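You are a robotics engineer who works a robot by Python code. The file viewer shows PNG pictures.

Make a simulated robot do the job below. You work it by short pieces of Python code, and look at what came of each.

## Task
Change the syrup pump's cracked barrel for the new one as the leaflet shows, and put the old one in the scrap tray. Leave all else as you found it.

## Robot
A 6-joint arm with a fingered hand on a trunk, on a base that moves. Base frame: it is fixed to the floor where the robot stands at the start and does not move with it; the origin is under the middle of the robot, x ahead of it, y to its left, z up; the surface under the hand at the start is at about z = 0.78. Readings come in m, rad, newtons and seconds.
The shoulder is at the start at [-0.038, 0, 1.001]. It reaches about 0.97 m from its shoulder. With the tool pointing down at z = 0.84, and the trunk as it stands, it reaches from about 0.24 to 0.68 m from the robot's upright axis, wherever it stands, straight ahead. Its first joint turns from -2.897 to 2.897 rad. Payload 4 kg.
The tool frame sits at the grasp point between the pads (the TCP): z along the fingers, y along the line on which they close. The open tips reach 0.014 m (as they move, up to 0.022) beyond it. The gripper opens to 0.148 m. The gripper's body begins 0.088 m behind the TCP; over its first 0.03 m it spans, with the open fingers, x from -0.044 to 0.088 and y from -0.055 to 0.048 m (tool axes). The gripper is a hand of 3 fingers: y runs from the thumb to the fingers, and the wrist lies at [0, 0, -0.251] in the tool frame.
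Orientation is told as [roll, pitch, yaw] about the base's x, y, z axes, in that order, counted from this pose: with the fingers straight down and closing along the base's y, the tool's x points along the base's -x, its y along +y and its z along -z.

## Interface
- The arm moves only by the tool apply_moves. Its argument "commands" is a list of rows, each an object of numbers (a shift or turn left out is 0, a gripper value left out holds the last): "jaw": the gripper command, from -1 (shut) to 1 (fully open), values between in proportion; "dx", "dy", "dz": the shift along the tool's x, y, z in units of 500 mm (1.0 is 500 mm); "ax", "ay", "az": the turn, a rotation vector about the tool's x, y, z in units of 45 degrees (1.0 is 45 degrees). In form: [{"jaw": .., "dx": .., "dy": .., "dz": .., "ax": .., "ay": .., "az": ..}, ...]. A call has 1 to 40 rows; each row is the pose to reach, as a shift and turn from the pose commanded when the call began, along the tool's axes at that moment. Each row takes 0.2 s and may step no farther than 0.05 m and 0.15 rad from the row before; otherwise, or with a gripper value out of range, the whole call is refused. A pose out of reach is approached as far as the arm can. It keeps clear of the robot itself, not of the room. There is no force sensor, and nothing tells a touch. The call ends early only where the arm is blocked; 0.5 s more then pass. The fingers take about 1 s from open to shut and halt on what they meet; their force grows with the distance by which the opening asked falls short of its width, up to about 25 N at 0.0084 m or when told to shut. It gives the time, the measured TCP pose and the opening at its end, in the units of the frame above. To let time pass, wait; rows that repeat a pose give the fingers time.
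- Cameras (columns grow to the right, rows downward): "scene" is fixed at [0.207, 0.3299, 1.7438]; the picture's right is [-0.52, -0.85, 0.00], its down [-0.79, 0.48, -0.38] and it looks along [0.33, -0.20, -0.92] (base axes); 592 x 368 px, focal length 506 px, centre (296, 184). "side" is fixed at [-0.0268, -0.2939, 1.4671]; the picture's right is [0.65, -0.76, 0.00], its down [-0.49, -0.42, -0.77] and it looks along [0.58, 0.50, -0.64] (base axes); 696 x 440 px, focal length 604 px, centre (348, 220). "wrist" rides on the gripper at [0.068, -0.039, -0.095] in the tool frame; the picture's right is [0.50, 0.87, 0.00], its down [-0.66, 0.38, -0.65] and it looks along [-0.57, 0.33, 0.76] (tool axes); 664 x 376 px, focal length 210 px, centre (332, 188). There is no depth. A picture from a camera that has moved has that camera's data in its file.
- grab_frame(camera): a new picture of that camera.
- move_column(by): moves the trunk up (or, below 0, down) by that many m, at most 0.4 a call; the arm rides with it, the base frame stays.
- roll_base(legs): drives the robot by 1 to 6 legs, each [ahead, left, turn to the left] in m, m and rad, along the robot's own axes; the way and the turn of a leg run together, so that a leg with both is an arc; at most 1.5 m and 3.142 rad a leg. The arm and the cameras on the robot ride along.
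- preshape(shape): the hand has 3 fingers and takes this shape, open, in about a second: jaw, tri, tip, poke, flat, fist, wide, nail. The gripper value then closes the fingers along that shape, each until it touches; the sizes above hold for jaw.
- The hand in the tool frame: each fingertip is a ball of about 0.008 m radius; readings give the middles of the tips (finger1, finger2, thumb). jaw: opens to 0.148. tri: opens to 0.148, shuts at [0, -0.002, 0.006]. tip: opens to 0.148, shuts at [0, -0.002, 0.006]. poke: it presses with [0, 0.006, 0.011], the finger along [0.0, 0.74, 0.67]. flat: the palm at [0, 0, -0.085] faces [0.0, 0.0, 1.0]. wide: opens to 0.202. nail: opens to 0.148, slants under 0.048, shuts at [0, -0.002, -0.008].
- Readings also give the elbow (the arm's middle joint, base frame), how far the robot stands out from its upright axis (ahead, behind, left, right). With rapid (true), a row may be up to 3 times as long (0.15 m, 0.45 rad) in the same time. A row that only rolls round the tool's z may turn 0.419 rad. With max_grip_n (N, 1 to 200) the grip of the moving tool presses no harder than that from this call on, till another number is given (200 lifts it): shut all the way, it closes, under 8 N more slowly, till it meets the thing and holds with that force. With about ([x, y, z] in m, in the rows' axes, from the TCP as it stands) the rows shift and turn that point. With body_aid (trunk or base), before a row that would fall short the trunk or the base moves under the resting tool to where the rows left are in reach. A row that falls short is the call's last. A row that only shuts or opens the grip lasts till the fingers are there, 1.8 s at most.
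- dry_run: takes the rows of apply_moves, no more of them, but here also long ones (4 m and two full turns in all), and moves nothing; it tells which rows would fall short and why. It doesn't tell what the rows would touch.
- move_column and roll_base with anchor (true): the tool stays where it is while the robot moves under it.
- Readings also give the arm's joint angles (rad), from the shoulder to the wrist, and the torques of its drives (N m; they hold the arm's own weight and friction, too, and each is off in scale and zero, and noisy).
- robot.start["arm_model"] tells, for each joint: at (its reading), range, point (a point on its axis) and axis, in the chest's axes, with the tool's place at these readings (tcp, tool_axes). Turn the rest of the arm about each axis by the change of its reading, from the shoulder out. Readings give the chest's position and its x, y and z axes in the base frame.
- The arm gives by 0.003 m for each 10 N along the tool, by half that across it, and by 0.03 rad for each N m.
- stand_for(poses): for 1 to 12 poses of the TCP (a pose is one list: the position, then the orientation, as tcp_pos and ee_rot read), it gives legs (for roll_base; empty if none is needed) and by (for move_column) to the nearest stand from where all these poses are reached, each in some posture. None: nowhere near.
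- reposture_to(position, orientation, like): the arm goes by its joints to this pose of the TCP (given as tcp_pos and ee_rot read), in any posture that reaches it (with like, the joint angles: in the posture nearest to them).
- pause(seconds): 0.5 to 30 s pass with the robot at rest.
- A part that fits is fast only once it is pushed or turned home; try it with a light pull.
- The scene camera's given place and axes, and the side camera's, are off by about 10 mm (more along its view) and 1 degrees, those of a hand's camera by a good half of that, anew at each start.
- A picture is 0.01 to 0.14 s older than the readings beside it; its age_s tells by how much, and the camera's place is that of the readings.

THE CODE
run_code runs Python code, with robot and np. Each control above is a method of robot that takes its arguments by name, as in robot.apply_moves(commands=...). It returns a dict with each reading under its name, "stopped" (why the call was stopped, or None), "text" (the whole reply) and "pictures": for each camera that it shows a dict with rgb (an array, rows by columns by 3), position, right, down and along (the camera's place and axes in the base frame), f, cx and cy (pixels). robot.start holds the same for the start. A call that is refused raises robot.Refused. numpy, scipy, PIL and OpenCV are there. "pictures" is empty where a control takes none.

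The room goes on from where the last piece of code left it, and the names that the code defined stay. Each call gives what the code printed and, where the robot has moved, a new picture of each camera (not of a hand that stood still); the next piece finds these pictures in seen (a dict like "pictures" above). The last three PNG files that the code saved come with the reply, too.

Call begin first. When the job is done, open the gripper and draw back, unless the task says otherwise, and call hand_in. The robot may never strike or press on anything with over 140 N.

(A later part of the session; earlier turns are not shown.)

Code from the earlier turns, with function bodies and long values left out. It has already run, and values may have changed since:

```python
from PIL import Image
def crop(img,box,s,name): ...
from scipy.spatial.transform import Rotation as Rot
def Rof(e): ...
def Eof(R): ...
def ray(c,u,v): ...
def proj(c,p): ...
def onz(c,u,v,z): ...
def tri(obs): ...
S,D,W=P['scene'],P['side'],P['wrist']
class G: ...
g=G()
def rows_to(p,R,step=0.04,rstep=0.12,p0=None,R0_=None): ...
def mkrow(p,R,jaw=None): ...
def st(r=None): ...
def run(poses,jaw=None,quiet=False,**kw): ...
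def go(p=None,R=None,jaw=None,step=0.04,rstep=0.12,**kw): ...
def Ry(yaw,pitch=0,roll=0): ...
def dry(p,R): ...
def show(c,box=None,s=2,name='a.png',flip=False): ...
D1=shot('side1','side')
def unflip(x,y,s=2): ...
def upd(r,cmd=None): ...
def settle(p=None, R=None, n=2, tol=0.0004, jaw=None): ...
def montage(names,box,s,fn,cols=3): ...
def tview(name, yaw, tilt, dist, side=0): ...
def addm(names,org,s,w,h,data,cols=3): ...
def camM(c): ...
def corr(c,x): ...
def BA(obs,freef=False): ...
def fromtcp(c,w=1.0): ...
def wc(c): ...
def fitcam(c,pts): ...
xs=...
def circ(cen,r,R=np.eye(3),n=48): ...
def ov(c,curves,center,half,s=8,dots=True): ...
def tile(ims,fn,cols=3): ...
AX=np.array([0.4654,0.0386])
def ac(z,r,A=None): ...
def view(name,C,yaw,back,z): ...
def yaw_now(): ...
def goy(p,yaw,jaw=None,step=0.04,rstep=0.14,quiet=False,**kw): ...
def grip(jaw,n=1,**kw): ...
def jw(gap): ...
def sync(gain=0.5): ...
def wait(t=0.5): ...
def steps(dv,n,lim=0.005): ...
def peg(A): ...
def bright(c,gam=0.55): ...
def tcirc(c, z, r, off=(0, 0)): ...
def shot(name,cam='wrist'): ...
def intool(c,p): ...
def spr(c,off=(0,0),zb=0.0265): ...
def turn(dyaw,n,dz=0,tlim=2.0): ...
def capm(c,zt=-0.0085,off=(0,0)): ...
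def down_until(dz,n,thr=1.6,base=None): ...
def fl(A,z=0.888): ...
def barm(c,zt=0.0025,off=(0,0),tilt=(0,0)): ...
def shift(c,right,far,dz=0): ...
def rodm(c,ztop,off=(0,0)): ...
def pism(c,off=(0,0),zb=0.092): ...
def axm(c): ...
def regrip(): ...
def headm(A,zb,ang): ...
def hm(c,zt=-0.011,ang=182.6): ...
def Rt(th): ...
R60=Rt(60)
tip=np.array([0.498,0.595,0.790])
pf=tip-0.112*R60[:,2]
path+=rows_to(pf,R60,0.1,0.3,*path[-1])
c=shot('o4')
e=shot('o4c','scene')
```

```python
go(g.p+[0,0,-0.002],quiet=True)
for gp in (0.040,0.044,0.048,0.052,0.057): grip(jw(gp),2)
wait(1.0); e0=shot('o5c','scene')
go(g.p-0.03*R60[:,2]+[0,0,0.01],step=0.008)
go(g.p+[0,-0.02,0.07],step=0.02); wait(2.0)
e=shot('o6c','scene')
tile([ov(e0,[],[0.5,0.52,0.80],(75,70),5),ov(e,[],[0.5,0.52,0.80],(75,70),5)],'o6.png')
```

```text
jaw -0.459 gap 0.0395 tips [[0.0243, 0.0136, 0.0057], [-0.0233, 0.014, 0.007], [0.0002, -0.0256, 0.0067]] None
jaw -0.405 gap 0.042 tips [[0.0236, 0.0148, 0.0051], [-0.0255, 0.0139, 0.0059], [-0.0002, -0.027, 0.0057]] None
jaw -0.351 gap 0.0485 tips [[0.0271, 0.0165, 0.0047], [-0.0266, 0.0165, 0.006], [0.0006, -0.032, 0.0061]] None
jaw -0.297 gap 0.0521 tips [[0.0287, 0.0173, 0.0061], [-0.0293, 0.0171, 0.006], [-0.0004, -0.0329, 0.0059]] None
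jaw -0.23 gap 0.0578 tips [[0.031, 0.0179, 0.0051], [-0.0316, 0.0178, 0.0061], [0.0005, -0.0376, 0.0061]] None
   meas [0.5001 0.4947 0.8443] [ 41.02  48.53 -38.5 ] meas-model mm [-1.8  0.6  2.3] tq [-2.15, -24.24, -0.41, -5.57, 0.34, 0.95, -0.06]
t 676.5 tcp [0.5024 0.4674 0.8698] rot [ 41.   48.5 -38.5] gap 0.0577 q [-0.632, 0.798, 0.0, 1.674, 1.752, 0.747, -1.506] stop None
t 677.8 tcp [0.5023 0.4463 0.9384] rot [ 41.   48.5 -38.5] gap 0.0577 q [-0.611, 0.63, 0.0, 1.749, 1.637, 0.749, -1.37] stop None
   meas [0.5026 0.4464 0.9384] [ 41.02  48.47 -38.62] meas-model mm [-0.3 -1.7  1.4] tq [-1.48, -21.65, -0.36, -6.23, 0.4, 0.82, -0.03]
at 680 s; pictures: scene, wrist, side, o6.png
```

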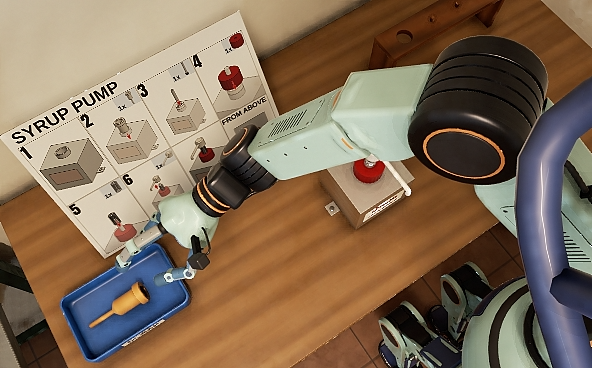

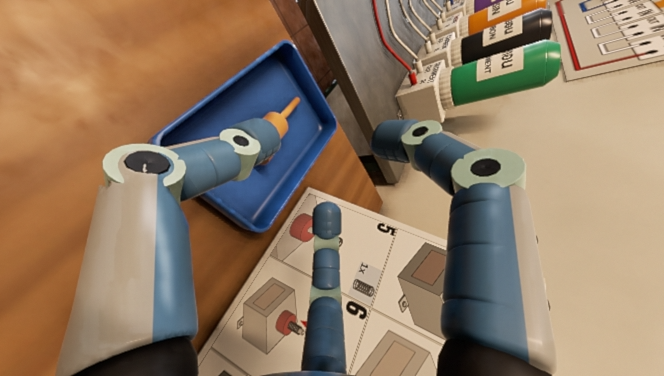

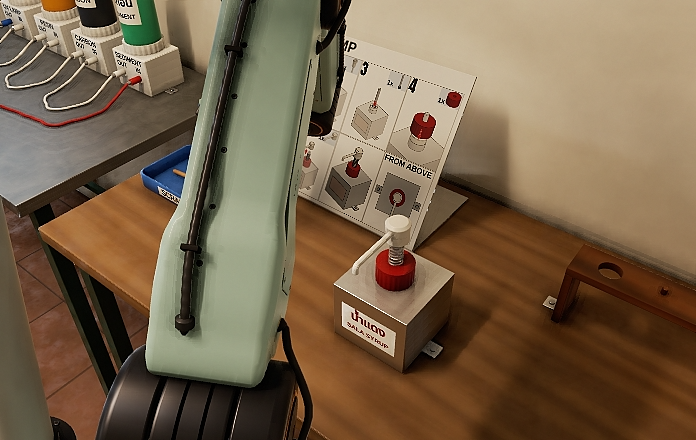

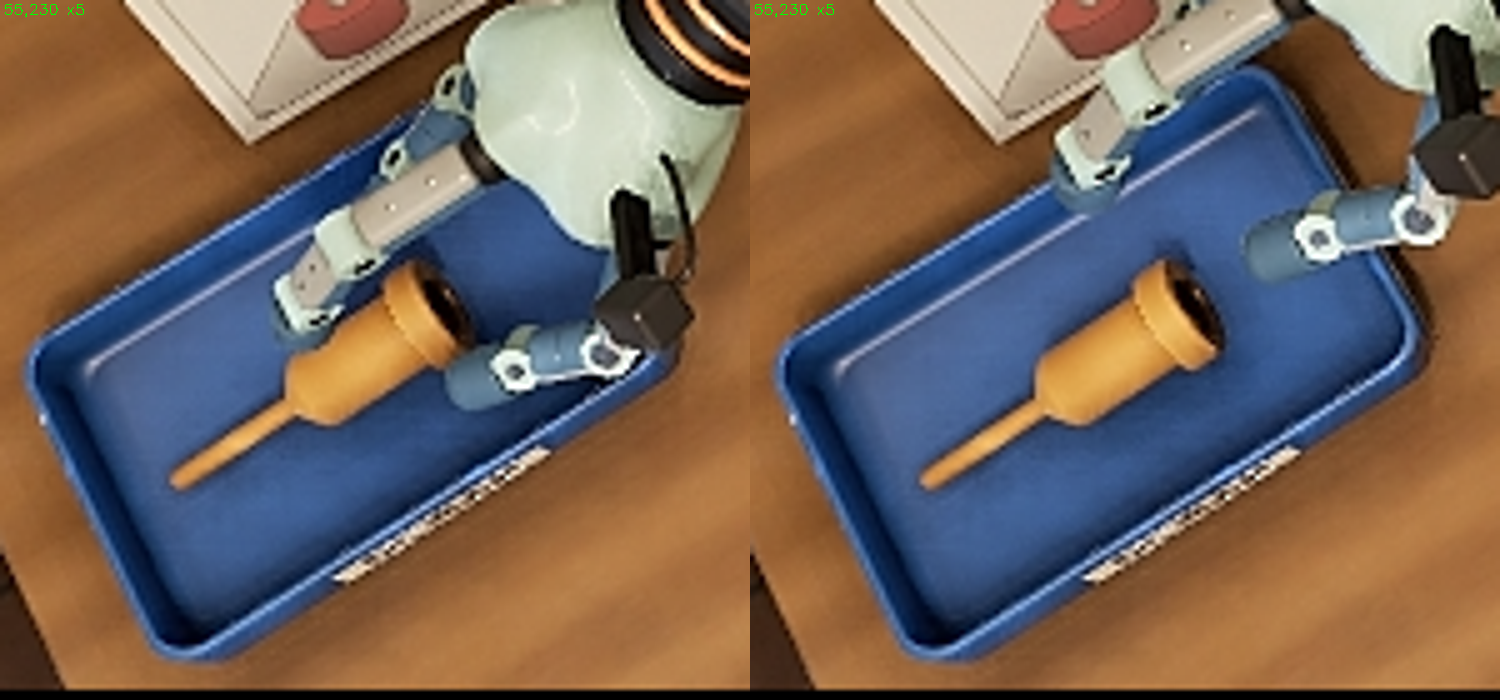

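```python
go([0.50,0.42,1.0],Rt(35),step=0.02,rstep=0.08)
go([0.45,0.28,1.12],Ry(-58),step=0.025,rstep=0.08)
go([0.42,0.0,1.15],Ry(-45),step=0.035)
go([0.40,-0.2,1.15],Ry(-30),step=0.035); grip(1.0,2); wait(2.0)
e=shot('endc','scene'); d=shot('ends','side')
a=np.asarray(S['rgb']).astype(np.uint8); b=np.asarray(e['rgb']).astype(np.uint8)
Image.fromarray(np.vstack([a,b])).resize((1036,1288),Image.LANCZOS).save('end1.png')
tile([ov(corr(D1,xs),[],[*(AX-[0.02,0]),0.945],(42,50),7),ov(d,[],[*(AX-[0.02,0]),0.945],(42,50),7)],'end2.png')
```

```text
t 681.3 tcp [0.4992 0.4206 1.0014] rot [ 19.7  30.  -52.4] gap 0.0577 q [-0.716, 0.452, 0.0, 1.595, 0.62, 0.668, -0.311] stop None
t 683.4 tcp [0.4508 0.2795 1.1211] rot [  0.3   0.  -57.9] gap 0.0578 q [-0.838, 0.22, 0.0, 1.48, -0.129, 1.326, 0.305] stop None
t 685.6 tcp [ 0.4192 -0.0017  1.1506] rot [  0.2   0.  -45. ] gap 0.0578 q [-0.232, -0.272, 0.0, 1.944, -0.037, 1.304, -0.543] stop None
t 687.2 tcp [ 0.3972 -0.2004  1.1508] rot [  0.2   0.1 -30. ] gap 0.0578 q [0.483, -0.262, 0.0, 1.946, 0.086, 1.311, -1.545] stop None
jaw 1.0 gap 0.1476 tips [[0.0704, 0.041, 0.0055], [-0.0708, 0.0412, 0.0064], [0.0, -0.082, 0.0057]] None
   meas [ 0.3977 -0.2004  1.1509] [  0.11  -0.06 -30.08] meas-model mm [-2.3 -0.4  0.9] tq [0.29, -7.37, -0.48, -7.89, -0.06, 0.08, -0.07]
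at 691 s; pictures: scene, wrist, side, end1.png, end2.png
```

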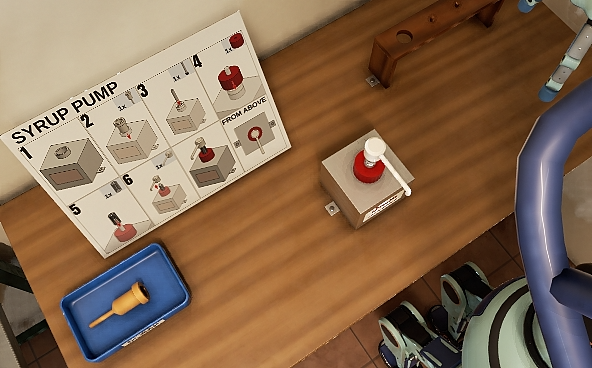

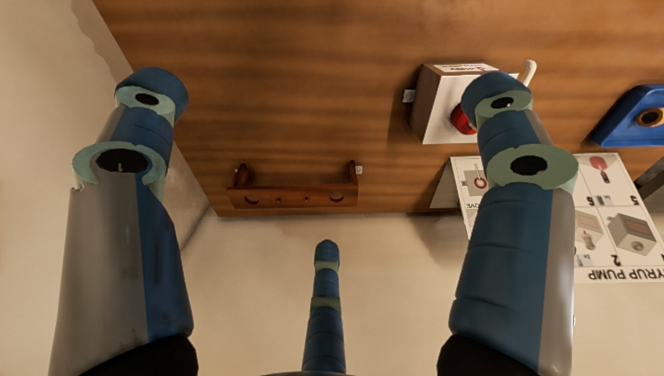

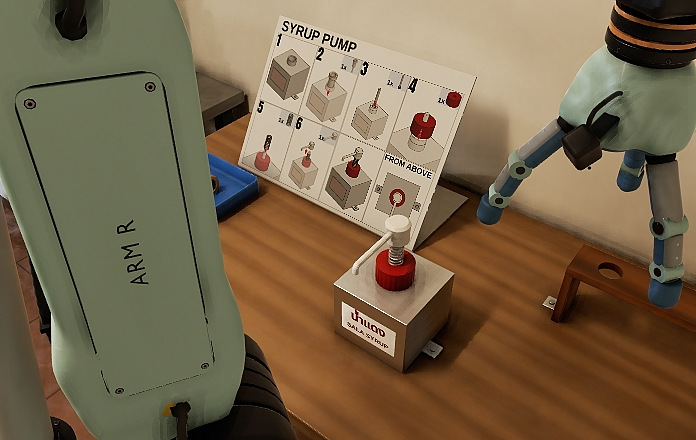

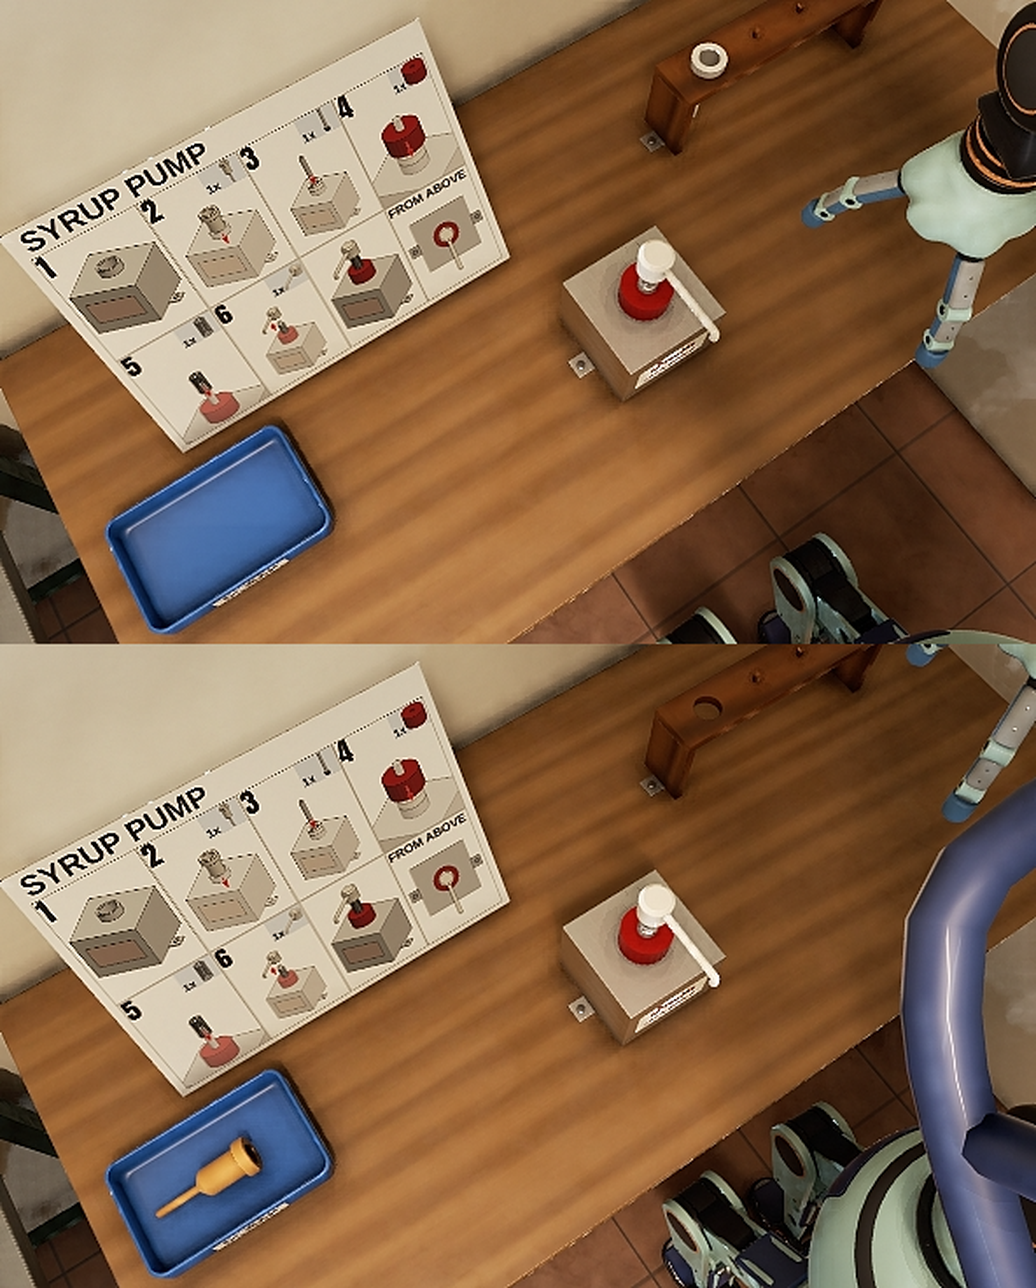

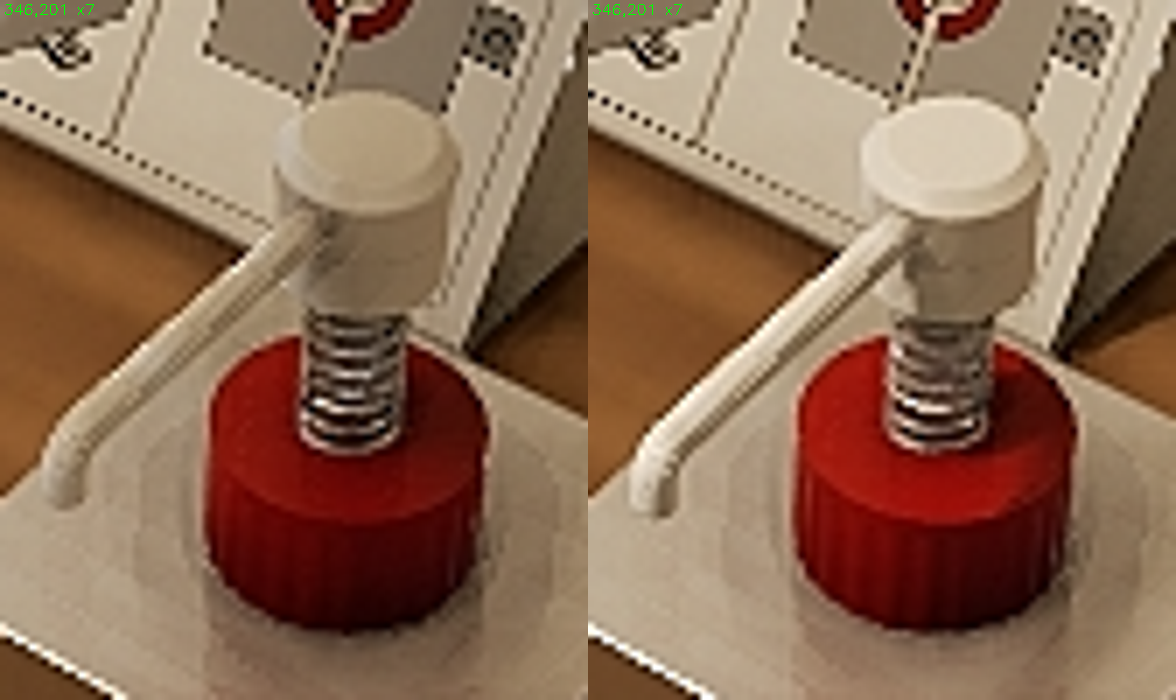

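Request:
hand_in()

```text
Handed in.
```

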